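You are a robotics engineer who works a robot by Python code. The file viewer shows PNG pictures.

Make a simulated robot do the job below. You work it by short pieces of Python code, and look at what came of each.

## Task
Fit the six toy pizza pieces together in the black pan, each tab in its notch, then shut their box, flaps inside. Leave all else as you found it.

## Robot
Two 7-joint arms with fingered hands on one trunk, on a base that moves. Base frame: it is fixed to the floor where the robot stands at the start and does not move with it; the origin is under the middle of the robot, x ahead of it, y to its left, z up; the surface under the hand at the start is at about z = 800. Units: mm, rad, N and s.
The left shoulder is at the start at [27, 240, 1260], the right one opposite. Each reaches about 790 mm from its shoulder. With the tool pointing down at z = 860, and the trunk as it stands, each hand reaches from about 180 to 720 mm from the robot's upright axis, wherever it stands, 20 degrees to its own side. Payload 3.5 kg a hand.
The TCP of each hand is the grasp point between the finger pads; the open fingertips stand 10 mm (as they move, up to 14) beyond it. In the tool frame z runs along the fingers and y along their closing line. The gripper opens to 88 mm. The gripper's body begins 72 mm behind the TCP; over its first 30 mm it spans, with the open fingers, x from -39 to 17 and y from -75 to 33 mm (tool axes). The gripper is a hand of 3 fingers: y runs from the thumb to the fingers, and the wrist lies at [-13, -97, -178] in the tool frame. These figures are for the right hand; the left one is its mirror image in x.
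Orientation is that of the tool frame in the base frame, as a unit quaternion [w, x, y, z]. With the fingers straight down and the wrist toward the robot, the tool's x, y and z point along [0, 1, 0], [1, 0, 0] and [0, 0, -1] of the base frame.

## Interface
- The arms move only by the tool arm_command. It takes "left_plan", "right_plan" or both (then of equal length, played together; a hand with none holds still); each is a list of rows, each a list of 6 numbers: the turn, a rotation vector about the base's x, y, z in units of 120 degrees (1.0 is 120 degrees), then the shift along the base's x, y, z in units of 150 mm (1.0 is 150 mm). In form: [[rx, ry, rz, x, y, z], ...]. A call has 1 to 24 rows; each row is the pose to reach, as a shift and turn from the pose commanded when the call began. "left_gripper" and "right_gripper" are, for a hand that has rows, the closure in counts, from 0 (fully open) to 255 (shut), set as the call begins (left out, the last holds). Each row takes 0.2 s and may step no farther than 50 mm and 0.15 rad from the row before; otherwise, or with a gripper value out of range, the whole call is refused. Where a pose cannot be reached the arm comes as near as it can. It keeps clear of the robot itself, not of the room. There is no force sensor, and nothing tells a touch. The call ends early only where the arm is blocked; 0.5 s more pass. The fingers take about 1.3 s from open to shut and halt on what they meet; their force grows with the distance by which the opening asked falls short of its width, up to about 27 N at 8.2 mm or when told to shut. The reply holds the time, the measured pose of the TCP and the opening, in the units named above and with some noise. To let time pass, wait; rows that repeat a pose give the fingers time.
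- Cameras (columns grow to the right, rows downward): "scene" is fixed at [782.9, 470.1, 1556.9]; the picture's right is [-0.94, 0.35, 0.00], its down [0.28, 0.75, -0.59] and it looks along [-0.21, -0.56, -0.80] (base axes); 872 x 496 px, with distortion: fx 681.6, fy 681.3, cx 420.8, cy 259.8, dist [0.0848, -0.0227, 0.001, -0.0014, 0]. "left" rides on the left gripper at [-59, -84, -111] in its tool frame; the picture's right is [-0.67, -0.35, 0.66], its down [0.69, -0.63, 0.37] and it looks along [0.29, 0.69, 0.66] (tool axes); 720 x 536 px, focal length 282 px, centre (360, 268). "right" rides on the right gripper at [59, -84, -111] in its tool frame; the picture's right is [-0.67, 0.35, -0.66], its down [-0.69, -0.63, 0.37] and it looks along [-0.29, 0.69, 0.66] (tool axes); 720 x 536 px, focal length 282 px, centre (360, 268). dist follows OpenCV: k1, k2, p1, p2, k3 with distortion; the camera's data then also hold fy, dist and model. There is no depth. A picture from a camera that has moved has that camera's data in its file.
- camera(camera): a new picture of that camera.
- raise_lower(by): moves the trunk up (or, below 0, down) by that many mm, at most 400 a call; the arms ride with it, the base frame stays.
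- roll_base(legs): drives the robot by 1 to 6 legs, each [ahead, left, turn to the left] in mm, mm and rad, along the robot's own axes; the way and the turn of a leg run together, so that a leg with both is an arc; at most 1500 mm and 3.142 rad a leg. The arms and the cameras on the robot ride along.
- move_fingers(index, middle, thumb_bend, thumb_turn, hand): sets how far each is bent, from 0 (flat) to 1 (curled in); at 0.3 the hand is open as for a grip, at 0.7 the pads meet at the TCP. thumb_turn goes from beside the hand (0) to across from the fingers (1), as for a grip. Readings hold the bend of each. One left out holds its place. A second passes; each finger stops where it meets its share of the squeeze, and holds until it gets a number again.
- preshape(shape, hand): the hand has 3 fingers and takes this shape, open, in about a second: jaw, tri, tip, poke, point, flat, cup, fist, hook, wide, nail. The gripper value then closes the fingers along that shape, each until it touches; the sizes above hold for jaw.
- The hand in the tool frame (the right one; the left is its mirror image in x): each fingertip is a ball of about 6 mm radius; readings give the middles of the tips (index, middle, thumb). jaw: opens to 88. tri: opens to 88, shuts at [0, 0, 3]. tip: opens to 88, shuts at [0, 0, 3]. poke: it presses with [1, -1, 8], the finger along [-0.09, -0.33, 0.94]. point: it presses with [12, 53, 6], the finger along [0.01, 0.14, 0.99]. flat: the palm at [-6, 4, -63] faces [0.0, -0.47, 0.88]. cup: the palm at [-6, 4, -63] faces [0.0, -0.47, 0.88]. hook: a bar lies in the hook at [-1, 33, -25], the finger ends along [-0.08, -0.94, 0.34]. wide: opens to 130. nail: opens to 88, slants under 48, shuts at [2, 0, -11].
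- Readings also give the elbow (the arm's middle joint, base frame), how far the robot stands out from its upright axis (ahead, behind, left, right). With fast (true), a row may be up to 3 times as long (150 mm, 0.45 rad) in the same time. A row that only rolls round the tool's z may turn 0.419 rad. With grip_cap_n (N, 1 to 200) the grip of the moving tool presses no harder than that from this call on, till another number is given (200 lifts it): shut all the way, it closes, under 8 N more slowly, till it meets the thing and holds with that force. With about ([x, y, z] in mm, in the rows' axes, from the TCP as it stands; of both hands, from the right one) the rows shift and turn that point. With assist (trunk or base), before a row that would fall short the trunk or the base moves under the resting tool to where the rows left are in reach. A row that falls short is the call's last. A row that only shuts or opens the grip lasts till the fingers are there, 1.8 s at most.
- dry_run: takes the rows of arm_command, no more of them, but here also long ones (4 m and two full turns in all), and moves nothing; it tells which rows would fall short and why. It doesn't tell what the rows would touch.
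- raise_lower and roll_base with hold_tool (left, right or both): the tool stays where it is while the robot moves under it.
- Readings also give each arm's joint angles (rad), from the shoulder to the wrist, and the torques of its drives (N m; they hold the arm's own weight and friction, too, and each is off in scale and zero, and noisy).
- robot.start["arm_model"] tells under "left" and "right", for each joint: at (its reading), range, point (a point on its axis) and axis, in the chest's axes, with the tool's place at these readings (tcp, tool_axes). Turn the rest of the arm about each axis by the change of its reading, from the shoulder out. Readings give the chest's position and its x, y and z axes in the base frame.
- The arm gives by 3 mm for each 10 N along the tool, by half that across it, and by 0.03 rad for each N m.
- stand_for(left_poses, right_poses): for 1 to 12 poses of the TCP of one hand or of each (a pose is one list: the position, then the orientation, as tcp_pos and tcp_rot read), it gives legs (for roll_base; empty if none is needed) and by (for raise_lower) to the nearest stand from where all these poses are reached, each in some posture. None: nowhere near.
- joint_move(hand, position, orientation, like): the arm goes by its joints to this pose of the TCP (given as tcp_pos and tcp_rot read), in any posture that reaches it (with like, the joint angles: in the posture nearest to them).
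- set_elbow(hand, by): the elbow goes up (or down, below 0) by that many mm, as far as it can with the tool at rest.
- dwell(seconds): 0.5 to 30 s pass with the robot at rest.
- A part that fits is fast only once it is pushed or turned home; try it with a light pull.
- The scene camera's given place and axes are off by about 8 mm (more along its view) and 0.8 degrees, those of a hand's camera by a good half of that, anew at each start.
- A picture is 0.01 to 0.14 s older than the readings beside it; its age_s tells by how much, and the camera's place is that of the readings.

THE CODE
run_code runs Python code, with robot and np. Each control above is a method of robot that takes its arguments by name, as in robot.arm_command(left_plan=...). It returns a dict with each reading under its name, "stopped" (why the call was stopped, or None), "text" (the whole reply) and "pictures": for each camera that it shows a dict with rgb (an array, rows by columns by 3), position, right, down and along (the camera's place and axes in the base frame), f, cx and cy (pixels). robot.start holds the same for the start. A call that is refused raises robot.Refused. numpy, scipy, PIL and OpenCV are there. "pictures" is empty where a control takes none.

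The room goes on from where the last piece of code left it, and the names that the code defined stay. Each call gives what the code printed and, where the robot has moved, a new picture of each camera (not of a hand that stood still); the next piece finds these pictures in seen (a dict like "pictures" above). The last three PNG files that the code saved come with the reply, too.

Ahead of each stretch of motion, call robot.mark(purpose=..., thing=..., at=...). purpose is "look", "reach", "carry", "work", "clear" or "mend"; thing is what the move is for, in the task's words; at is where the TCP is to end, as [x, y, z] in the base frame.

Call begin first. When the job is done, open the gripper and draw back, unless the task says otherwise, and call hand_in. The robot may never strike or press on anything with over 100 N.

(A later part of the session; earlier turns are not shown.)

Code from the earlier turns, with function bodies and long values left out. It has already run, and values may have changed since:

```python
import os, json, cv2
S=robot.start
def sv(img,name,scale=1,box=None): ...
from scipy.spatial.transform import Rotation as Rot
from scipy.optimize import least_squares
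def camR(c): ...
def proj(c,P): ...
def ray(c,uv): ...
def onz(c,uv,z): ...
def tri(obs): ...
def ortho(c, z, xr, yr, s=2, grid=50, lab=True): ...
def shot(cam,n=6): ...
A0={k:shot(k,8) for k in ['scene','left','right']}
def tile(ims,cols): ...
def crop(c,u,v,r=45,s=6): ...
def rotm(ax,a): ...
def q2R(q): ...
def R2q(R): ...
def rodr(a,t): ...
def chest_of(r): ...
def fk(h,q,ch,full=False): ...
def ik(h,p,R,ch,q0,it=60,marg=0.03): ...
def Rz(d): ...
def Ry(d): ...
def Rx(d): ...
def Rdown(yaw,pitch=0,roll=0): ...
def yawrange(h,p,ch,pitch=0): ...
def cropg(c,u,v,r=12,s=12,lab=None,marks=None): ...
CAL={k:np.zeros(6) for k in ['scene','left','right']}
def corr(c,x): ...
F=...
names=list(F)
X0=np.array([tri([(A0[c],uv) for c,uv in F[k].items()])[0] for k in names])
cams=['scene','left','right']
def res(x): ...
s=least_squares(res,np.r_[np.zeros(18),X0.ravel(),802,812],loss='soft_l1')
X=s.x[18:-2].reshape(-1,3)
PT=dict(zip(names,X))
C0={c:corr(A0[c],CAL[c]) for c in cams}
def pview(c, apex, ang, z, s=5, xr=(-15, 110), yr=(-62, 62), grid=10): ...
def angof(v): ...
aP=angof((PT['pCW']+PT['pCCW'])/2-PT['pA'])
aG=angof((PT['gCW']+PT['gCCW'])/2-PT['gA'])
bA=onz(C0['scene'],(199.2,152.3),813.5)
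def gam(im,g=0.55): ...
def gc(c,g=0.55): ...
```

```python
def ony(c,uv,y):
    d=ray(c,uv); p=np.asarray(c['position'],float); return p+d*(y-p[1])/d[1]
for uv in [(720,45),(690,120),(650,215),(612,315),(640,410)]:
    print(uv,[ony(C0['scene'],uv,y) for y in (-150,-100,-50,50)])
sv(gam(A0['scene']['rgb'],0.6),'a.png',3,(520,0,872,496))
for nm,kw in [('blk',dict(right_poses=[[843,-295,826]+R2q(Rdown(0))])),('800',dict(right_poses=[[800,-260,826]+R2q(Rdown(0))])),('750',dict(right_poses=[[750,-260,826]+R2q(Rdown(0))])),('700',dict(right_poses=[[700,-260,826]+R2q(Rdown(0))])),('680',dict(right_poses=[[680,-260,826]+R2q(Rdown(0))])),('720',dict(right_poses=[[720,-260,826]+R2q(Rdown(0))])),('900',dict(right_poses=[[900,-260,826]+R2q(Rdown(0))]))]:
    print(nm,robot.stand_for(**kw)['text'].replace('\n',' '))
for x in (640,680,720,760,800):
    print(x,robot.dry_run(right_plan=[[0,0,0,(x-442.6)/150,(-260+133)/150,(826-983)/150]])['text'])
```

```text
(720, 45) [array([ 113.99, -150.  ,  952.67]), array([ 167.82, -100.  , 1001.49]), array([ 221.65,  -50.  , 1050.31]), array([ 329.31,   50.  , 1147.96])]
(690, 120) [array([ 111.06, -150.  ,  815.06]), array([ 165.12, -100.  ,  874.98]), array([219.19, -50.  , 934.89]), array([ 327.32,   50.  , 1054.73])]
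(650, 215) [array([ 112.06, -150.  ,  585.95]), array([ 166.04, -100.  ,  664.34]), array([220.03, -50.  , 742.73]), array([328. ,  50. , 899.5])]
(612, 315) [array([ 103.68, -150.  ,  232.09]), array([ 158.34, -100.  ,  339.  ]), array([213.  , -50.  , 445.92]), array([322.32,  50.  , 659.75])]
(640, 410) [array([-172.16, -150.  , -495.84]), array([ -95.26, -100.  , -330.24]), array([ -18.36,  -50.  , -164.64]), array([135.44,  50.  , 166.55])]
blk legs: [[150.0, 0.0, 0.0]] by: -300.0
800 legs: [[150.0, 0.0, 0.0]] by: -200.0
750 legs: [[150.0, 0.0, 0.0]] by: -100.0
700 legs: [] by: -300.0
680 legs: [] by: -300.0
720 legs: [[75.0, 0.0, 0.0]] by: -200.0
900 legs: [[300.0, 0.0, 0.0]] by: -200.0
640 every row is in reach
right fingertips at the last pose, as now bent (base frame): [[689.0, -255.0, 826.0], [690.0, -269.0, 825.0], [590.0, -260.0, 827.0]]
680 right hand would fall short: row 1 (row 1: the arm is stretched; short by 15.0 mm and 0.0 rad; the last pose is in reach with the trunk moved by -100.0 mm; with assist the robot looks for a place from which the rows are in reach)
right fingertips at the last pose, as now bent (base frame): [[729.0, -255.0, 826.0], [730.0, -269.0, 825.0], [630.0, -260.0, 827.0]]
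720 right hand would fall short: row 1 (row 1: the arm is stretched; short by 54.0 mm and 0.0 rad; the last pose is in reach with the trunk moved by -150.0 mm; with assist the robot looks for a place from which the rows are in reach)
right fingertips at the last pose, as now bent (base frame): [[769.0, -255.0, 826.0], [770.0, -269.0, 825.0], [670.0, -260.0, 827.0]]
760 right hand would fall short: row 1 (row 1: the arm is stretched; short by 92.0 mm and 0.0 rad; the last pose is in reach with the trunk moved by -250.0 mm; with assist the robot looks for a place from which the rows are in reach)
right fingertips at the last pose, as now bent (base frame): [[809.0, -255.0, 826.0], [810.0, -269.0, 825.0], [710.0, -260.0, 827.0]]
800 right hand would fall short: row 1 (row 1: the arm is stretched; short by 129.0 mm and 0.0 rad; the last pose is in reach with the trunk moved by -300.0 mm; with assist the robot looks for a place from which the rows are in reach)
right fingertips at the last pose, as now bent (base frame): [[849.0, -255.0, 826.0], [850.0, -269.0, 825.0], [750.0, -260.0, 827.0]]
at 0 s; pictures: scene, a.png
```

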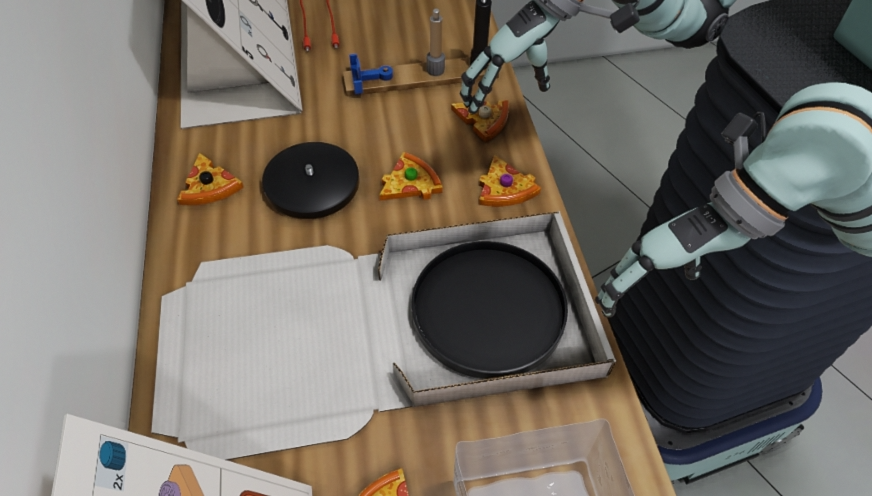

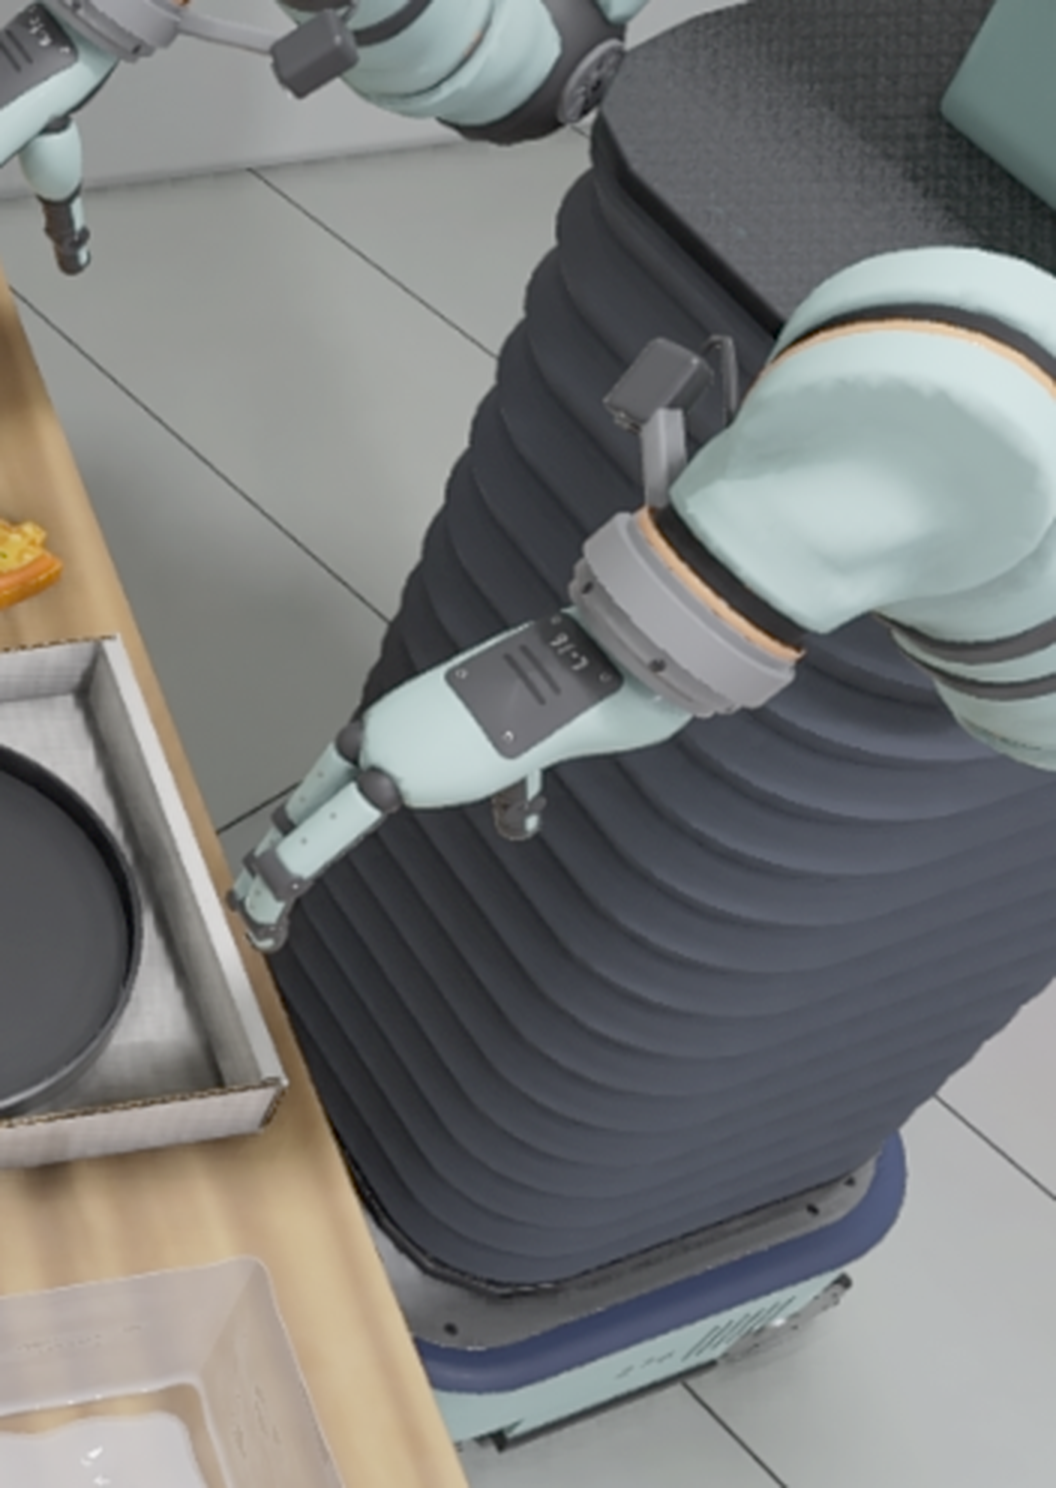

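```python
def tcp(r,h): return np.array(r[h+'_tcp_pos'],float),q2R(r[h+'_tcp_rot'])
def tips_w(r,h):
    p,R=tcp(r,h); return p+np.array(r[h+'_fingertips'])@R.T
def draw_tips(c,r,h,rad=6,R=20,s=12):
    ims=[]
    for t in tips_w(r,h):
        uv=proj(c,t); im=gam(crop(c,round(uv[0]),round(uv[1]),R,s),0.6).copy()
        d=t-c['position']; d/=np.linalg.norm(d); a=np.cross(d,[0,0,1.]); a/=np.linalg.norm(a); b=np.cross(d,a)
        th=np.linspace(0,6.283,40); pp=proj(c,t+rad*(np.cos(th)[:,None]*a+np.sin(th)[:,None]*b))
        cv2.polylines(im,[((pp-np.round(uv)+R)*s).astype(np.int32)],True,(255,0,0),1); ims.append(im)
    return ims
sv(tile(draw_tips(C0['right'],S,'right')+draw_tips(C0['left'],S,'left')+draw_tips(C0['scene'],S,'right'),3),'a.png')
LAST=S
CMD={h:tcp(S,h) for h in ['left','right']}
def slerpR(Ra,Rb,f): return Rot.from_rotvec(Rot.from_matrix(Rb@Ra.T).as_rotvec()*f).as_matrix()@Ra
def path(p0,R0,wps,v=40,w=0.13,ease=True,n=None,smooth=0):
    # wps: list of (p,R); returns poses, eased, at most v mm and w rad per row
    P=[np.array(p0,float)]+[np.array(a,float) for a,b in wps]; Rs=[R0]+[b for a,b in wps]
    L=[max(np.linalg.norm(P[i+1]-P[i])/v,np.linalg.norm(Rot.from_matrix(Rs[i+1]@Rs[i].T).as_rotvec())/w,1e-6) for i in range(len(wps))]
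    cum=np.r_[0,np.cumsum(L)]; T=cum[-1]
    N=n or max(1,int(np.ceil(T+(1.0 if ease and T>1 else 0))))
    wt=np.ones(N)
    if ease and N>=3: wt[0]=0.55; wt[-1]=0.45
    ss=np.cumsum(wt)/wt.sum()*T; out=[]
    for s_ in ss:
        i=min(np.searchsorted(cum,s_-1e-9)-1,len(wps)-1); i=max(i,0); f=(s_-cum[i])/L[i]
        out.append((P[i]+(P[i+1]-P[i])*f,slerpR(Rs[i],Rs[i+1],f)))
    return out
def rows_of(h,poses):
    p0,R0=CMD[h]
    return [list(map(float,np.r_[Rot.from_matrix(R@R0.T).as_rotvec()/np.radians(120),(p-p0)/150])) for p,R in poses]
def show(r,hs=('left','right')):
    print('t',r.get('t'),'stopped',r['stopped'])
    for h in hs:
        if h+'_tcp_pos' not in r: continue
        p,R=tcp(r,h); print(h,p,'err',p-CMD[h][0],np.degrees(Rot.from_matrix(R@CMD[h][1].T).as_rotvec()),'open',r[h+'_opening'],'tips',r[h+'_fingertips'],'q',r[h+'_joint angles'],'tq',r[h+'_joint torques'],'elbow',r[h+'_elbow'])
LOG=[]
def play(poses,grip=None,quiet=False,**kw):
    # poses: {hand: list of (p,R)}
    global LAST
    n=max(len(v) for v in poses.values()); poses={h:list(v)+[v[-1]]*(n-len(v)) for h,v in poses.items()}
    for k in range(0,n,24):
        a={h+'_plan':rows_of(h,v[k:k+24]) for h,v in poses.items()}
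        if grip and k==0:
            for h,g in grip.items(): a[h+'_gripper']=int(g)
        r=robot.arm_command(**a,**kw); LAST=r; LOG.append(r)
        for h,v in poses.items(): CMD[h]=v[k:k+24][-1]
        if r['stopped'] or 'short' in r['text']:
            print(r['text']); break
    if not quiet: show(r,list(poses))
    return r
def go(h,wps,v=40,w=0.13,g=None,n=None,**kw):
    return play({h:path(*CMD[h],wps,v,w,n=n)},None if g is None else {h:g},**kw)
def dry(h,wps,**kw):
    return robot.dry_run(**{h+'_plan':rows_of(h,[(np.array(p,float),R) for p,R in wps])},**kw)['text']
def G(mm): return int(round(255*(1-mm/88)))
def e2(a): return np.array([np.cos(np.radians(a)),np.sin(np.radians(a)),0])
PAN=np.array([542.5,52.5,0]); PHI=65
kw_=PT['wA']+59*e2(135); print(kw_)
print(dry('right',[(kw_+[0,0,50],Rdown(-45)),(kw_+[0,0,14],Rdown(-45)),(kw_+[0,0,80],Rdown(-45)),(PAN+59*e2(PHI+180)+[0,0,890],Rdown(65)),(PAN+59*e2(PHI+180)+[0,0,830],Rdown(65))]))
kg=PT['gA']+59*e2(aG)
print(dry('right',[(kg+[0,0,50],Rdown(-45)),(kg+[0,0,14],Rdown(-45)),(kg+[0,0,80],Rdown(-45)),(PAN+59*e2(PHI+240)+[0,0,890],Rdown(61)),(PAN+59*e2(PHI+240)+[0,0,830],Rdown(61))]))
kp=PT['pA']+59*e2(aP)
print(dry('right',[(kp+[0,0,50],Rdown(47)),(kp+[0,0,14],Rdown(47)),(kp+[0,0,80],Rdown(47)),(PAN+59*e2(PHI)+[0,0,890],Rdown(30)),(PAN+59*e2(PHI)+[0,0,830],Rdown(30))]))
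print(onz(C0['scene'],(436,73),815),onz(C0['scene'],(478,60),815))
```

```text
[ 401.78 -280.81  813.51]
every row is in reach
right fingertips at the last pose, as now bent (base frame): [[534.0, 45.0, 830.0], [547.0, 40.0, 829.0], [496.0, -46.0, 831.0]]
every row is in reach
right fingertips at the last pose, as now bent (base frame): [[596.0, 49.0, 830.0], [608.0, 44.0, 829.0], [552.0, -40.0, 831.0]]
every row is in reach
right fingertips at the last pose, as now bent (base frame): [[607.0, 135.0, 830.0], [615.0, 123.0, 829.0], [524.0, 81.0, 831.0]]
[ 438.94 -400.96  815.  ] [ 359.75 -407.03  815.  ]
at 0 s; pictures: scene, a.png
```

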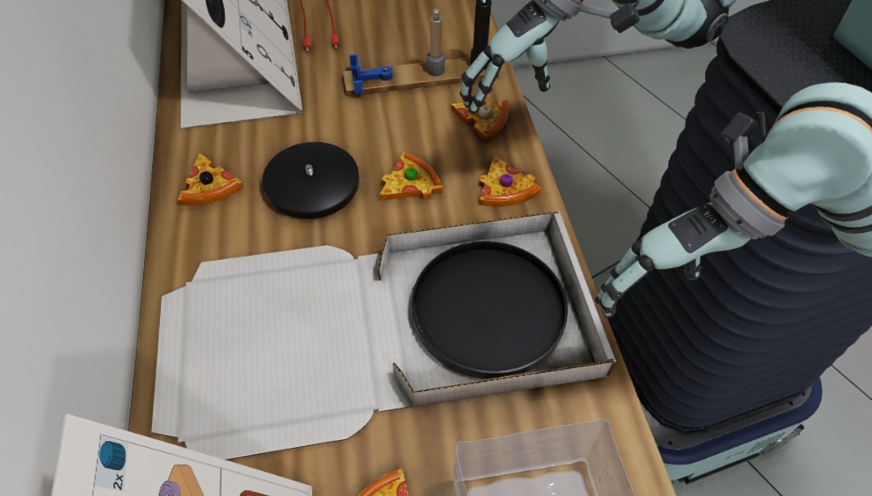

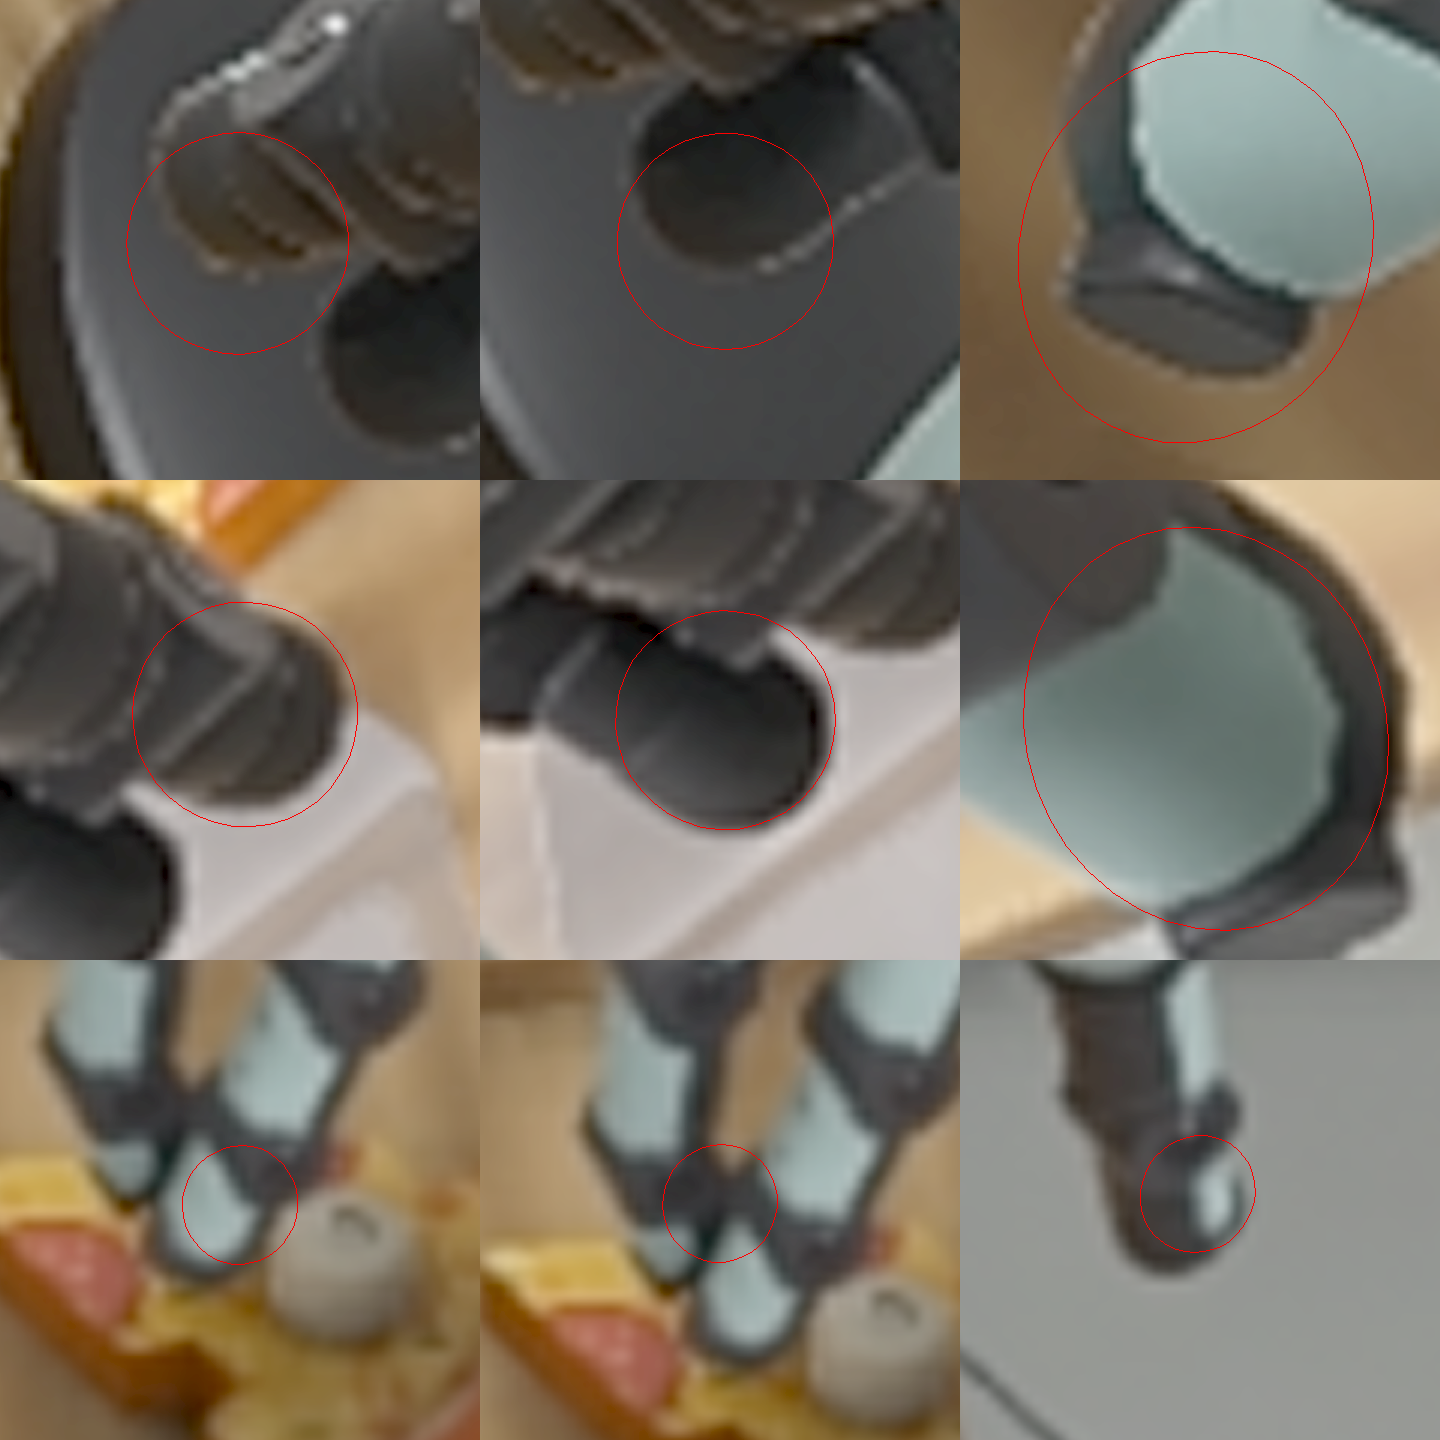

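```python
TO=[]  # fingertip observations: cam, world point, pixel, sigma
tr=tips_w(S,'right'); tl=tips_w(S,'left')
for cam,T,offs,sg in [('right',tr,[(1.0,-5.0),(0.8,-6.0),(1.5,-5)],[1.2,1,3]),('left',tl,[(-1,-1),(-0.5,0.3),(1,1)],[1.2,1,3]),('scene',tr,[(-3,2),(-3.5,3),(-2.5,2)],[.8,.8,.8])]:
    for t,o,s_ in zip(T,offs,sg): TO.append((cam,t,proj(C0[cam],t)+o,s_))
def res2(x):
    cc={c:corr(A0[c],x[6*i:6*i+6]) for i,c in enumerate(cams)}
    return np.r_[res(x),np.concatenate([(proj(cc[c],t)-uv)/s_ for c,t,uv,s_ in TO])]
s=least_squares(res2,np.r_[np.zeros(18),X0.ravel(),802,812],loss='soft_l1')
print(s.cost,s.x[:18].reshape(3,6),s.x[-2:]); print(res2(s.x)[-18:])
print(np.sqrt(np.diag(np.linalg.inv(s.jac.T@s.jac)))[[*range(18),-2,-1]])
X=s.x[18:-2].reshape(-1,3); PT=dict(zip(names,X))
for i,c in enumerate(cams): CAL[c]=s.x[6*i:6*i+6]
C0={c:corr(A0[c],CAL[c]) for c in cams}
for k in PT: print(k,PT[k])
kw_=PT['wA']+59*e2(135); print(kw_)
tgt=np.r_[kw_[:2],868]
robot.mark(purpose='reach',thing='pizza piece with the white knob',at=[float(kw_[0]),float(kw_[1]),828.0])
r=go('right',[(tgt,Rdown(-45))],g=G(32))
```

```text
20.90985642968264 [[ 1.66 -5.81  2.65 -0.25 -0.21  0.45]
 [-1.01 -0.26  0.4  -0.25  0.28  0.09]
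 [-1.11  4.3  -2.94 -0.12  0.09  0.61]] [806.04 815.15]
[-0.37  0.17 -0.37  1.11  0.43 -1.56  0.08  0.93 -0.25 -0.23 -0.68 -1.23  0.14  0.05  0.72 -1.26 -0.28 -0.34]
[3.31 3.38 3.34 0.2  0.21 0.21 0.89 0.92 1.49 0.23 0.22 0.16 0.86 0.88 1.07 0.2  0.21 0.17 2.27 1.44]
lidFR [ 927.88 -119.25  806.13]
lidFL [964.    65.31 805.86]
flapR [ 871.16 -156.43  805.94]
flapL [925.39 120.31 806.24]
boxBR [628.36 -83.07 842.01]
boxBL [673.28 143.09 842.3 ]
boxFR [394.95 -39.46 842.79]
boxFL [440.38 189.91 842.97]
gA [ 608.27 -178.43  815.02]
gCW [ 517.77 -160.33  815.27]
gCCW [ 546.75 -247.7   815.2 ]
pA [ 419.25 -193.03  815.17]
pCW [ 475.96 -119.89  815.12]
pCCW [ 383.84 -108.45  815.14]
wA [ 438.69 -321.72  815.17]
rCW [712.3  210.53 815.15]
[ 396.97 -280.    815.17]
t 2.7 stopped None
right [ 395.9 -279.9  870.2] err [-1.07  0.1   2.2 ] [0.11 0.04 0.03] open 30.8 tips [[5.5, 22.0, 2.8], [-8.8, 22.1, 2.9], [0.2, -22.5, 3.7]] q [0.054, 0.225, -0.208, 2.014, 0.335, -1.998, 1.632] tq [6.25, 2.42, 0.5, 4.24, -0.21, -0.06, 0.1] elbow [54.7, -303.6, 964.9]
at 3 s; pictures: scene, right
```

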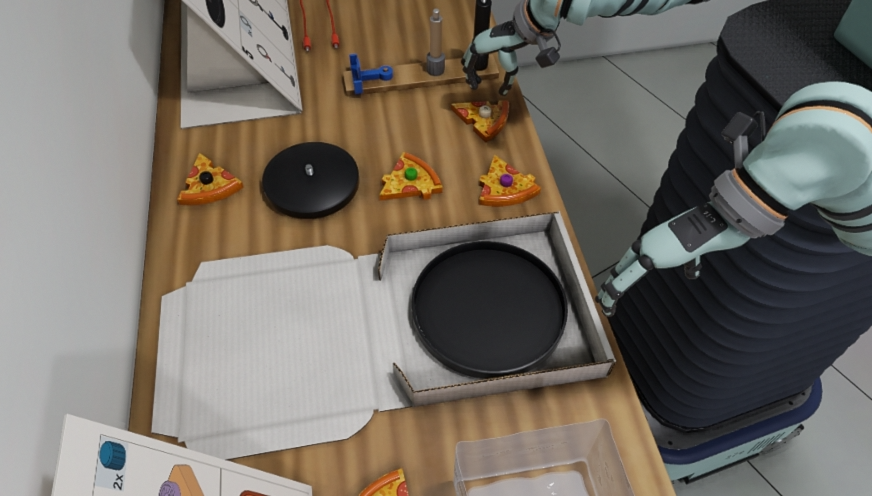

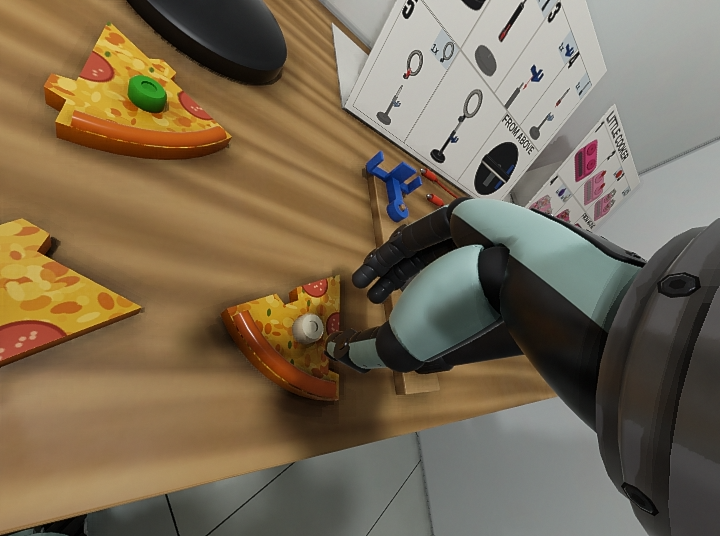

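```python
from scipy.ndimage import map_coordinates, gaussian_filter1d
# edge features: (CW edge, CCW edge): (+1 tab / -1 notch, radius)
RI,RM,RO=35.0,52.2,68.8
PIECE={'purple':((1,RM),(1,RO)),'black':((-1,RO),(-1,RI)),'red':((1,RI),(1,RM)),'white':((-1,RM),(-1,RO)),'green':((1,RO),(1,RI)),'yellow':((-1,RI),(-1,RM))}
GEO=dict(R=92.5,tb=7.9,tt=5.5,td=8.9,nb=8.6,nt=6.2,nd=9.4,th=12.0)
def outline(name,g=None):
    g=g or GEO; segs=[]
    for side,(sg,r0) in zip((-1,1),PIECE[name]):
        e=e2(30*side)[:2]; n=e2(120*side)[:2]
        b,t,d=(g['tb'],g['tt'],g['td']) if sg>0 else (g['nb'],g['nt'],-g['nd'])
        pts=[0*e,(r0-b)*e,(r0-t)*e+d*n,(r0+t)*e+d*n,(r0+b)*e,g['R']*e]
        if side>0: pts=pts[::-1]
        segs.append(pts)
    arc=[g['R']*e2(a)[:2] for a in np.linspace(-30,30,13)]
    return np.array(segs[0]+arc[1:-1]+segs[1])   # CCW, closed
def samples(name,g=None,step=1.5):
    o=outline(name,g); o0=outline(name,GEO0); P=[];N=[];K=[]
    for i in range(len(o)-1):
        a,b=o[i],o[i+1]; L=np.linalg.norm(o0[i+1]-o0[i]); isarc=5<=i<17
        m=0.5 if isarc else (1.8 if L<14 else 2.2)
        for f in np.linspace(m/L,1-m/L,max(2,int((L-2*m)/step)+1)):
            d=(b-a)/np.linalg.norm(b-a); P.append(a+(b-a)*f); N.append([d[1],-d[0]]); K.append(i)
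    return np.array(P),np.array(N),np.array(K)
GEO0=dict(GEO)
def pT(x):  # pose x,y,ang,z[,tilt x,tilt y] -> R,t
    R=Rz(x[2])
    t=np.array([x[0],x[1],x[3]])
    if len(x)>4:
        Rt=Rot.from_rotvec(np.radians([x[4],x[5],0])).as_matrix(); k=np.array([59.,0,0])
        t=t+R@(k-Rt@k); R=R@Rt
    return R,t
def pw(x,P,dz=0):
    R,t=pT(x); P=np.asarray(P,float)
    if P.shape[-1]==2: P=np.c_[P,np.zeros(len(P))+dz]
    return P@R.T+t
def sample_img(im,uv):
    return np.stack([map_coordinates(im[...,k],[uv[...,1],uv[...,0]],order=1,mode='nearest') for k in range(3)],-1)
def find_edges(c,W,W2,Wn,rng,mode='top'):
    # W: points, W2: points a bit along the tangent, Wn: points a bit outward
    uv=proj(c,W); t=proj(c,W2)-uv; t/=np.linalg.norm(t,axis=1)[:,None]+1e-9; n=np.c_[t[:,1],-t[:,0]]
    n*=np.sign(((proj(c,Wn)-uv)*n).sum(1))[:,None]
    ss=np.arange(-rng-3,rng+3.01,0.25); im=c['rgb'].astype(np.float32)
    pr=np.mean([sample_img(im,uv[:,None]+ss[None,:,None]*n[:,None]+o*t[:,None]) for o in (-.7,0,.7)],0)
    d=gaussian_filter1d(pr,2.4,axis=1,order=1)*4
    if mode=='top': sc=-(0.35*d[...,0]+0.9*d[...,1]-0.25*d[...,2])
    elif mode=='bright_out': sc=d.mean(-1)
    elif mode=='dark_out': sc=-d.mean(-1)
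    elif mode=='white': sc=-d[...,2]
    else: sc=np.linalg.norm(d,axis=-1)/1.5
    w=np.exp(-0.5*(ss/(rng*1.0))**2)*(np.abs(ss)<=rng); k=np.argmax(sc*w,1); idx=np.arange(len(k))
    for _ in range(4):
        k=np.clip(k+(sc[idx,np.minimum(k+1,len(ss)-1)]>sc[idx,k])*1-(sc[idx,np.maximum(k-1,0)]>sc[idx,k])*1,1,len(ss)-2)
    a,b,cc=sc[idx,k-1],sc[idx,k],sc[idx,k+1]; off=ss[k]+0.25*np.clip(0.5*(a-cc)/np.minimum(a-2*b+cc,-1e-6),-1,1)
    ins=pr[idx,np.clip(k-7,0,len(ss)-1)]; outs=pr[idx,np.clip(k+7,0,len(ss)-1)]
    H,Wd=im.shape[:2]; ok=(uv[:,0]>4)&(uv[:,0]<Wd-5)&(uv[:,1]>4)&(uv[:,1]<H-5)&(np.abs(off)<=rng)&(((W-c['position'])@c['along'])>20)
    return uv+off[:,None]*n,n,b,ins,outs,ok
def piece_edges(c,name,x,rng,g=None,arc=True,mask=None):
    P,N,K=samples(name,g); T=np.c_[-N[:,1],N[:,0]]
    e,n,b,ins,outs,ok=find_edges(c,pw(x,P),pw(x,P+0.3*T),pw(x,P+0.3*N),rng)
    isarc=(K>=5)&(K<17)
    yel=(ins[:,1]>0.55*ins[:,0])&(ins[:,2]<0.62*ins[:,1])&(ins[:,0]>50)
    ok&=(b>5)&yel&~isarc&(np.linalg.norm(P,axis=1)<81)
    if mask is not None:
        ok&=~mask[np.clip(e[:,1].astype(int),0,mask.shape[0]-1),np.clip(e[:,0].astype(int),0,mask.shape[1]-1)]
    return dict(i=np.where(ok)[0],e=e[ok],n=n[ok])
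def eres(c,name,x,E,g=None,P=None):
    if P is None: P=samples(name,g)[0]
    return ((proj(c,pw(x,P[E['i']]))-E['e'])*E['n']).sum(1)
def fit_piece(cs,name,x,free=(0,1,2),rngs=(5,3,2,1.5),masks=None,prior=None):
    x=np.array(x,float); P=samples(name)[0]; free=list(free); x00=x.copy()
    for rng in rngs:
        Es=[piece_edges(c,name,x,rng,mask=None if masks is None else masks[j]) for j,c in enumerate(cs)]
        def f(y):
            z=x.copy(); z[free]=y
            return np.r_[np.concatenate([eres(c,name,z,E,P=P) for c,E in zip(cs,Es)])/0.3,(y-x00[free])/(20 if prior is None else np.array(prior))]
        s=least_squares(f,x[free],loss='cauchy'); x[free]=s.x
    rr=s.fun[:-len(free)]*0.3
    return x,dict(n=len(rr),inl=int((np.abs(rr)<0.5).sum()),med=round(float(np.median(np.abs(rr))),2),sd=np.sqrt(np.diag(np.linalg.inv(s.jac.T@s.jac))))
def overlay(c,items,s=4,size=None,g=0.75,centre=None,knob=True,pts=None):
    allp=np.concatenate([proj(c,pw(x,outline(n))) for n,x in items]); m=(allp.min(0)+allp.max(0))/2 if centre is None else np.array(centre)
    r=int(np.ptp(allp,axis=0).max()/2+10) if size is None else size
    u,v=np.round(m); s=s if s<50 else s/(2*r); im=gam(crop(c,u,v,r,s),g).copy()
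    def dl(W,col): cv2.polylines(im,[np.round((proj(c,W)-[u-r,v-r])*s*16).astype(np.int32)],False,col,1,cv2.LINE_AA,4)
    th=np.linspace(0,2*np.pi,30); kc=np.c_[KR+9*np.cos(th),9*np.sin(th)]
    for n,x in items:
        dl(pw(x,outline(n)),(0,255,255))
        if knob: dl(pw(x,kc),(0,255,0)); dl(pw(x,kc,KH),(0,0,255))
    if pts is not None:
        for p in pts: cv2.circle(im,tuple(np.round((p-[u-r,v-r])*s).astype(int)),2,(255,0,255),-1)
    return im
KR=58.8; KH=13
V1={k:shot(k,3) for k in ['right','scene']}; R1=LAST
C1={k:corr(V1[k],CAL[k]) for k in V1}
POSE={'white':np.r_[PT['wA'][:2],135,815.2],'green':np.r_[PT['gA'][:2],aG,815.2],'purple':np.r_[PT['pA'][:2],aP,815.2],'black':np.r_[onz(C0['scene'],(199.2,152.3),815.2)[:2],90,815.2]}
ims=[]
for n in ['white','green','purple']:
    for lab,c in [('r0',C0['right']),('r1',C1['right']),('s1',C1['scene'])]:
        x,i=fit_piece([c],n,POSE[n],rngs=(8,5,3,2,1.5) if lab=='r1' else (3,2,1.5)); print(n,lab,x,i); ims.append(overlay(c,[(n,x)],500))
sv(tile(ims,3),'a.png')
```

```text
white r0 [ 438.31 -321.95  133.73  815.2 ] {'n': 70, 'inl': 54, 'med': 0.13, 'sd': array([0.14, 0.1 , 0.13])}
white r1 [ 439.25 -323.69  134.05  815.2 ] {'n': 69, 'inl': 53, 'med': 0.19, 'sd': array([0.13, 0.08, 0.11])}
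white s1 [ 438.78 -323.82  133.56  815.2 ] {'n': 80, 'inl': 68, 'med': 0.09, 'sd': array([0.17, 0.16, 0.19])}
green r0 [ 608.55 -178.08 -161.59  815.2 ] {'n': 74, 'inl': 70, 'med': 0.1, 'sd': array([0.11, 0.14, 0.17])}
green r1 [ 609.26 -179.93 -161.39  815.2 ] {'n': 70, 'inl': 69, 'med': 0.09, 'sd': array([0.06, 0.04, 0.05])}
green s1 [ 609.5  -177.94 -161.63  815.2 ] {'n': 75, 'inl': 71, 'med': 0.19, 'sd': array([0.18, 0.22, 0.33])}
purple r0 [ 419.52 -193.58   82.81  815.2 ] {'n': 77, 'inl': 77, 'med': 0.09, 'sd': array([0.07, 0.06, 0.09])}
purple r1 [ 419.91 -195.08   82.75  815.2 ] {'n': 55, 'inl': 53, 'med': 0.05, 'sd': array([0.04, 0.05, 0.09])}
purple s1 [ 420.08 -193.38   82.75  815.2 ] {'n': 78, 'inl': 75, 'med': 0.14, 'sd': array([0.17, 0.14, 0.22])}
at 3 s; pictures: a.png
```

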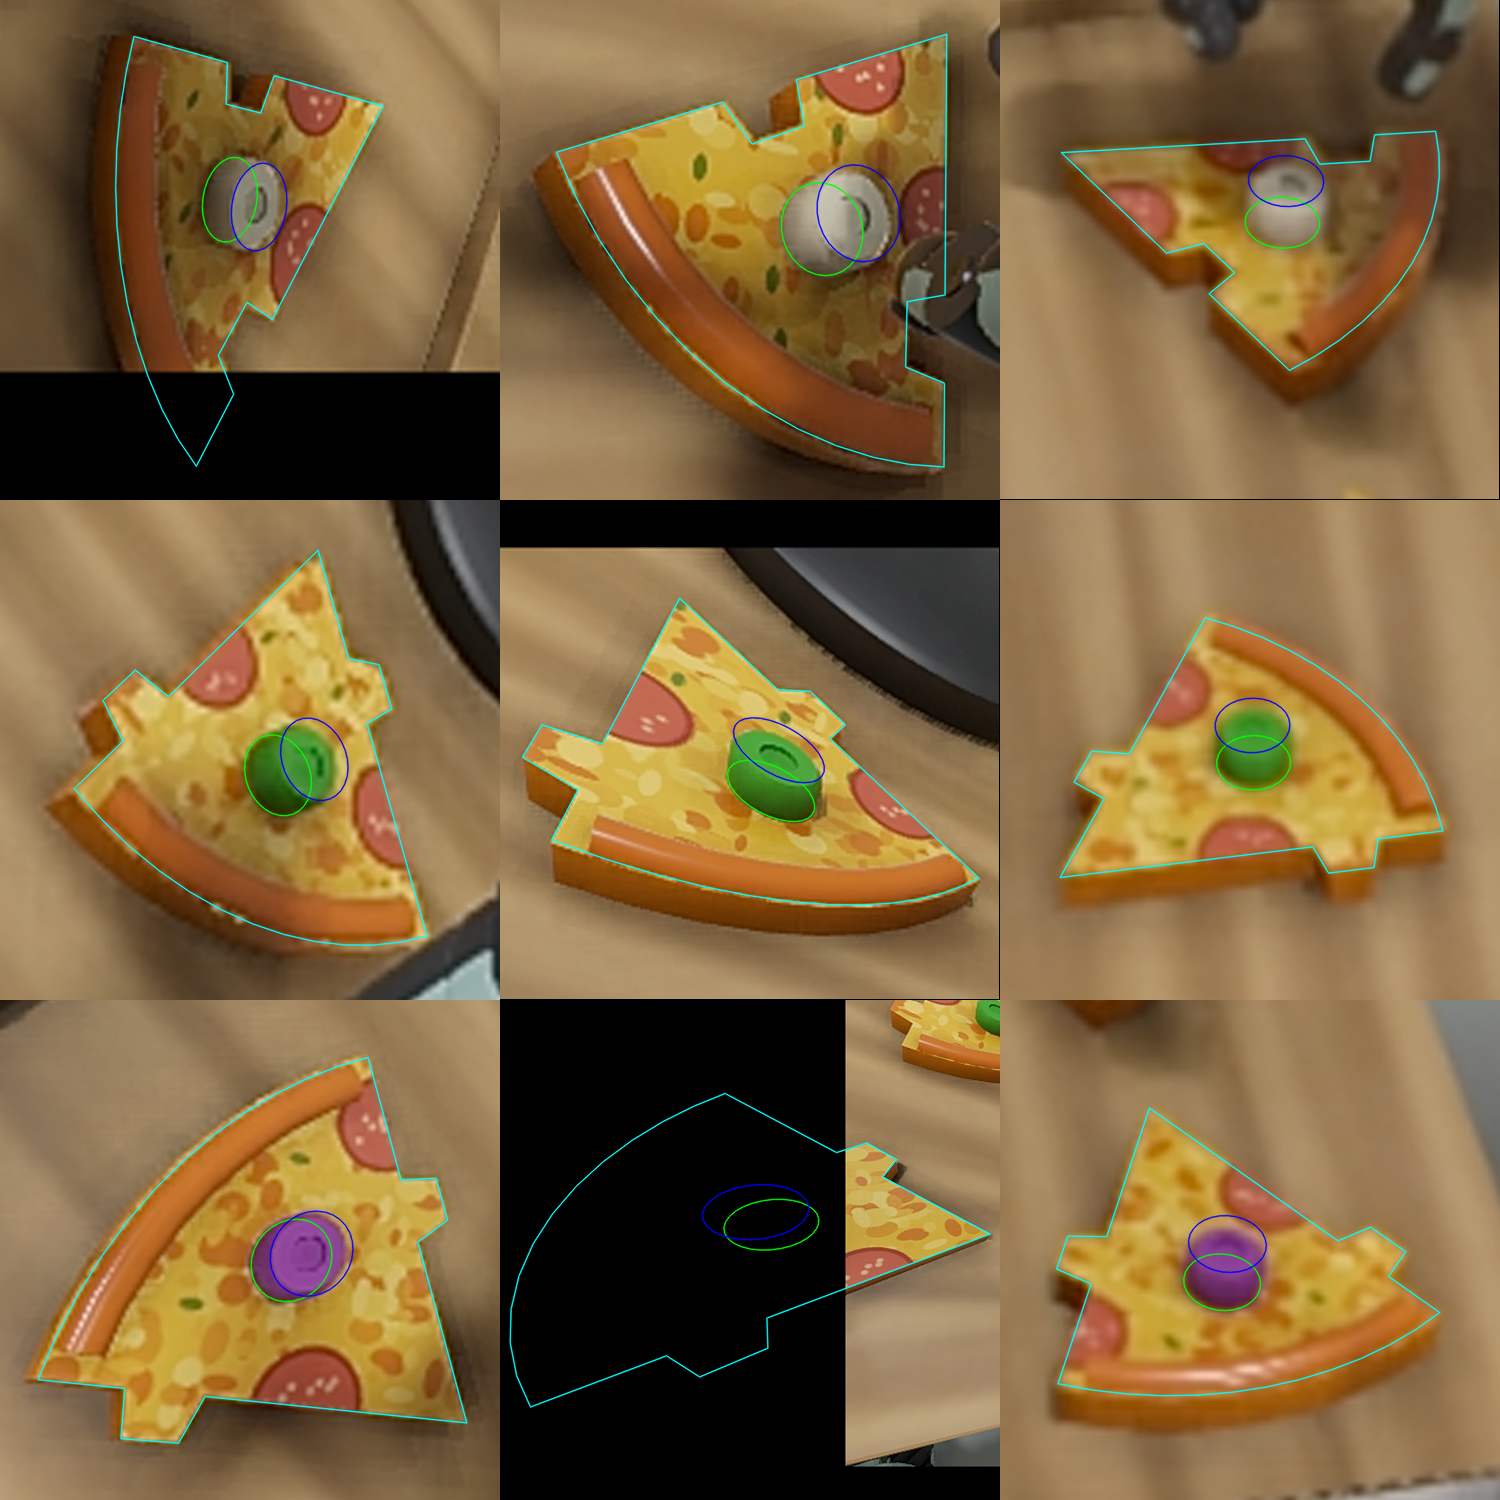

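```python
sv(tile(draw_tips(C1['right'],R1,'right')+draw_tips(C1['scene'],R1,'right'),3),'a.png')
# global bundle. VIEWS: id -> (camera name, raw camera dict); OBS: (view id, piece state id, name)
VIEWS={'s0':('scene',A0['scene']),'l0':('left',A0['left']),'r0':('right',A0['right']),'r1':('right',V1['right']),'s1':('scene',V1['scene'])}
STATE={n+'_t':dict(name=n,x=POSE[n].copy(),z='table') for n in POSE}
ZL={'table':815.2,'pan':820.5}
EOBS=[]
def add_obs(vid,sid,rngs=(5,3,2,1.5),mask=None,x=None):
    cam,raw=VIEWS[vid]; c=corr(raw,CAL[cam]); st=STATE[sid]
    x,i=fit_piece([c],st['name'],st['x'] if x is None else x,rngs=rngs,masks=[mask]); E=piece_edges(c,st['name'],x,1.5,mask=mask)
    ok=np.abs(eres(c,st['name'],x,E))<0.9; E={k:v[ok] for k,v in E.items()}
    EOBS.append((vid,sid,E)); return x,i
for n in ['white','green','purple']:
    for v in ['r0','r1','s1']: add_obs(v,n+'_t')
print(add_obs('s1','black_t'))
PF={k:{{'scene':'s0','left':'l0','right':'r0'}[c]:uv for c,uv in F[k].items()} for k in F if k[:3] in('lid','fla','box')}
TOV=[({'scene':'s0','left':'l0','right':'r0'}[c],t,uv,s_) for c,t,uv,s_ in TO]
DV={}
def vcam(vid,cal=None,dv=None):
    cam,raw=VIEWS[vid]; c=corr(raw,(cal or CAL)[cam]); d=(dv or DV).get(vid)
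    if d is not None:
        c['position']=c['position']+d[:3]; R=camR(c)@Rot.from_rotvec(np.radians(d[3:])).as_matrix().T; c['right'],c['down'],c['along']=R
    return c
GK=['tb','tt','td','nb','nt','nd']
def bundle(sp=0.4,sr=0.08,verbose=True):
    global RI,RM,RO
    hv=[v for v in VIEWS if VIEWS[v][0]!='scene']; sids=sorted({s for v,s,E in EOBS}); pk=list(PF)
    rad={RI:0,RM:1,RO:2}; lay={n:[(sg,rad[r_]) for sg,r_ in PIECE[n]] for n in PIECE}; r00=np.array([RI,RM,RO])
    x0=np.concatenate([CAL[c] for c in cams]+[DV.get(v,np.zeros(6)) for v in hv]+[STATE[s]['x'][:3] for s in sids]+[PT[k] for k in pk]+[[ZL['table'],ZL['pan']],[GEO[k] for k in GK],r00])
    def unpack(x):
        o=18; cal={c:x[6*i:6*i+6] for i,c in enumerate(cams)}
        dv={v:x[o+6*i:o+6*i+6] for i,v in enumerate(hv)}; o+=6*len(hv)
        ps={s:x[o+3*i:o+3*i+3] for i,s in enumerate(sids)}; o+=3*len(sids)
        pt={k:x[o+3*i:o+3*i+3] for i,k in enumerate(pk)}; o+=3*len(pk)
        zl=dict(table=x[o],pan=x[o+1]); g=dict(GEO); g.update(zip(GK,x[o+2:o+8])); rr=x[o+8:o+11]
        return cal,dv,ps,pt,zl,g,rr
    cache={}
    def f(x):
        cal,dv,ps,pt,zl,g,rr=unpack(x); cc={v:vcam(v,cal,dv) for v in VIEWS}; r=[]
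        key=x[-9:].tobytes()
        if key not in cache:
            for n in PIECE: PIECE[n]=tuple((sg,rr[j]) for sg,j in lay[n])
            cache[key]={n:samples(n,g)[0] for n in PIECE}
        for v,s,E in EOBS:
            st=STATE[s]; e=eres(cc[v],st['name'],np.r_[ps[s],zl[st['z']]],E,P=cache[key][st['name']])/0.6
            r.append(np.sign(e)*np.sqrt(2*(np.sqrt(1+(2*e)**2)-1))/2)
        for k in pk:
            for v,uv in PF[k].items(): r.append((proj(cc[v],pt[k])-uv)/0.7)
        r.append([(pt[k][2]-(zl['table']-9.5))/2 for k in pk if k[:3] in('lid','fla')])
        for v,t,uv,s_ in TOV: r.append((proj(cc[v],t)-uv)/s_)
        r.append(x[:18]/np.array([5,5,8,.5,.5,.5]+[3,3,3,.3,.3,.3]*2))
        for v in hv: r.append(dv[v]/np.array([sp]*3+[sr]*3))
        r.append([(zl['pan']-zl['table']-5.5)/3]); r.append((x[-9:]-x0[-9:])/0.7)
        return np.concatenate([np.ravel(a) for a in r])
    s=least_squares(f,x0,x_scale='jac',max_nfev=15); f(s.x)
    cal,dv,ps,pt,zl,g,rr=unpack(s.x); CAL.update(cal); DV.update(dv); PT.update(pt); ZL.update(zl); GEO.update(g); RI,RM,RO=rr
    for n in PIECE: PIECE[n]=tuple((sg,rr[j]) for sg,j in lay[n])
    for k in ps: STATE[k]['x']=np.r_[ps[k],zl[STATE[k]['z']]]
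    sd=np.sqrt(np.diag(np.linalg.inv(s.jac.T@s.jac)))
    if verbose:
        print('cost',s.cost,len(s.fun)); print(cal); print('sd',sd[:18]); print(dv); print(zl,sd[-11:-9]); print({k:round(v,2) for k,v in g.items()},rr)
        for k in ps: print(k,STATE[k]['x'])
# keep the sample layout fixed whatever the sizes
_LAY={n:outline(n,GEO0) for n in PIECE}
def samples(name,g=None,step=1.5):
    o=outline(name,g); o0=_LAY[name]; P=[];N=[];K=[]
    for i in range(len(o)-1):
        a,b=o[i],o[i+1]; L=np.linalg.norm(o0[i+1]-o0[i]); isarc=5<=i<17
        m=0.5 if isarc else (1.8 if L<14 else 2.2); d=(b-a)/np.linalg.norm(b-a)
        for f in np.linspace(m/L,1-m/L,max(2,int((L-2*m)/step)+1)):
            P.append(a+(b-a)*f); N.append([d[1],-d[0]]); K.append(i)
    return np.array(P),np.array(N),np.array(K)
bundle()
```

```text
(array([ 836.19, -354.62,   90.36,  815.2 ]), {'n': 77, 'inl': 69, 'med': 0.15, 'sd': array([0.16, 0.14, 0.26])})
cost 38.42278309374139 814
{'scene': array([ 5.22, -8.54,  1.13, -0.43, -0.45,  0.37]), 'left': array([-1.23, -0.28,  0.91, -0.26,  0.33,  0.16]), 'right': array([-1.39,  4.  , -2.72, -0.21,  0.14,  0.3 ])}
sd [2.28 1.77 2.45 0.11 0.13 0.13 0.85 0.82 1.34 0.17 0.19 0.16 0.58 0.52 0.68 0.12 0.12 0.12]
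{'l0': array([ 0.02,  0.02,  0.01, -0.  ,  0.03, -0.  ]), 'r0': array([ 0.02,  0.01, -0.15, -0.  , -0.02, -0.06]), 'r1': array([-0.1 ,  0.05,  0.14,  0.02,  0.01,  0.03])}
{'table': np.float64(813.1698735078617), 'pan': np.float64(818.6698735078617)} [0.83 3.11]
{'R': 92.5, 'tb': np.float64(7.97), 'tt': np.float64(5.32), 'td': np.float64(8.92), 'nb': np.float64(8.29), 'nt': np.float64(5.65), 'nd': np.float64(8.95), 'th': 12.0} [35.35 52.5  69.35]
black_t [ 838.25 -356.59   90.49  813.17]
green_t [ 610.16 -179.48 -161.32  813.17]
purple_t [ 419.96 -195.33   82.95  813.17]
white_t [ 439.41 -325.39  133.88  813.17]
at 3 s; pictures: a.png
```

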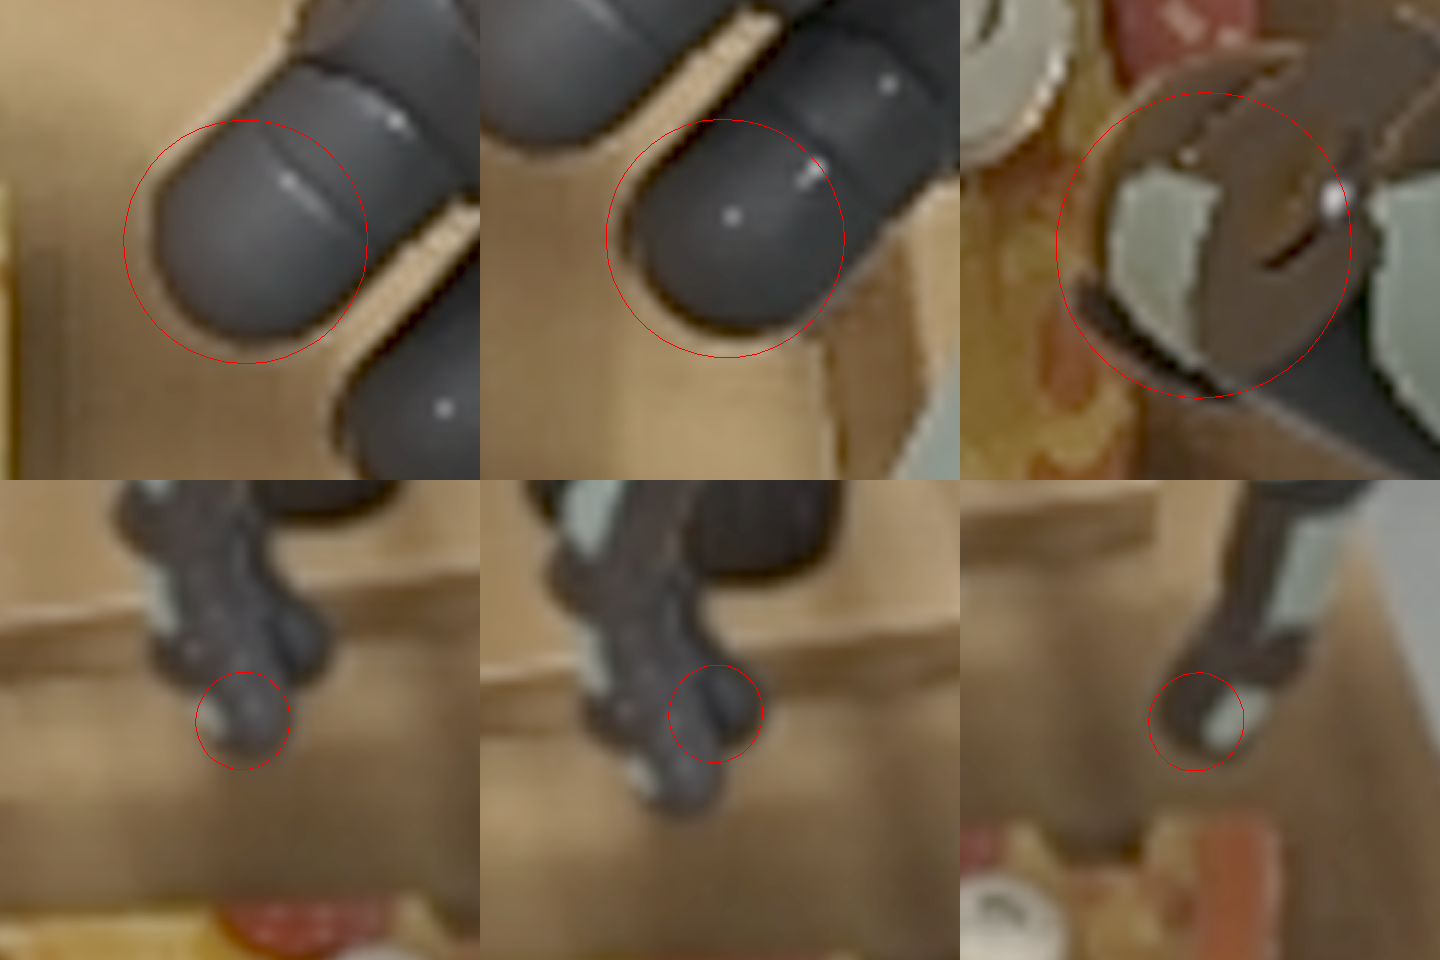

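```python
tr=tips_w(R1,'right')
for vid,c,offs,sg in [('r1',C1['right'],[(1.2,-0.5),(0.3,-0.8),(1.5,-1)],[.7,.7,2]),('s1',C1['scene'],[(0.2,-0.5),(0.7,-0.7),(0.2,-0.5)],[.6,.8,.6])]:
    for t,o,s_ in zip(tr,offs,sg): TOV.append((vid,t,proj(c,t)+o,s_))
bundle()
def knob(x): return pw(x,np.array([[KR,0.]]))[0]
def grasp_pos(h,x,yaw,hgt=7.3):
    R=Rdown(yaw); return knob(x)+[0,0,hgt+3.3]+R[:,0]*(1.3 if h=='right' else -1.3)
pg=grasp_pos('right',STATE['white_t']['x'],-45); print(pg)
robot.mark(purpose='reach',thing='pizza piece with the white knob',at=list(map(float,pg)))
c_=pg+[0.8,0,-0.8]
r=play({'right':[(c_+[0,0,z],Rdown(-45)) for z in (30,14,4,0)]},{'right':G(27)})
```

```text
cost 38.59552784136636 826
{'scene': array([ 4.2 , -9.02,  0.87, -0.47, -0.38,  0.42]), 'left': array([-1.18, -0.19,  0.95, -0.23,  0.31,  0.19]), 'right': array([-1.68,  4.18, -2.82, -0.23,  0.15,  0.37])}
sd [2.05 1.65 2.33 0.09 0.11 0.12 0.85 0.82 1.34 0.17 0.19 0.16 0.5  0.47 0.57 0.1  0.12 0.1 ]
{'l0': array([ 0.02,  0.02,  0.  ,  0.  ,  0.03, -0.01]), 'r0': array([ 0.12,  0.07, -0.07,  0.  , -0.03, -0.06]), 'r1': array([-0.21,  0.09,  0.06,  0.02,  0.02,  0.03])}
{'table': np.float64(812.9640640593082), 'pan': np.float64(818.4640640593082)} [0.65 3.07]
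{'R': 92.5, 'tb': np.float64(7.98), 'tt': np.float64(5.31), 'td': np.float64(8.92), 'nb': np.float64(8.3), 'nt': np.float64(5.6), 'nd': np.float64(8.94), 'th': 12.0} [35.37 52.5  69.36]
black_t [ 837.91 -356.7    90.41  812.96]
green_t [ 610.01 -179.38 -161.38  812.96]
purple_t [ 419.75 -195.01   82.89  812.96]
white_t [ 439.04 -325.02  133.83  812.96]
[ 399.24 -281.68  823.56]
t 3.9 stopped None
right [ 400.7 -281.3  824.5] err [0.66 0.38 1.74] [0.11 0.04 0.03] open 25.5 tips [[4.7, 18.2, 3.1], [-9.4, 18.7, 3.3], [-0.1, -20.0, 3.4]] q [0.044, 0.284, -0.278, 1.883, 0.272, -1.824, 1.674] tq [5.45, 3.87, 0.73, 4.37, -0.24, 0.02, 0.12] elbow [52.1, -318.3, 967.5]
at 4 s; pictures: scene, right
```

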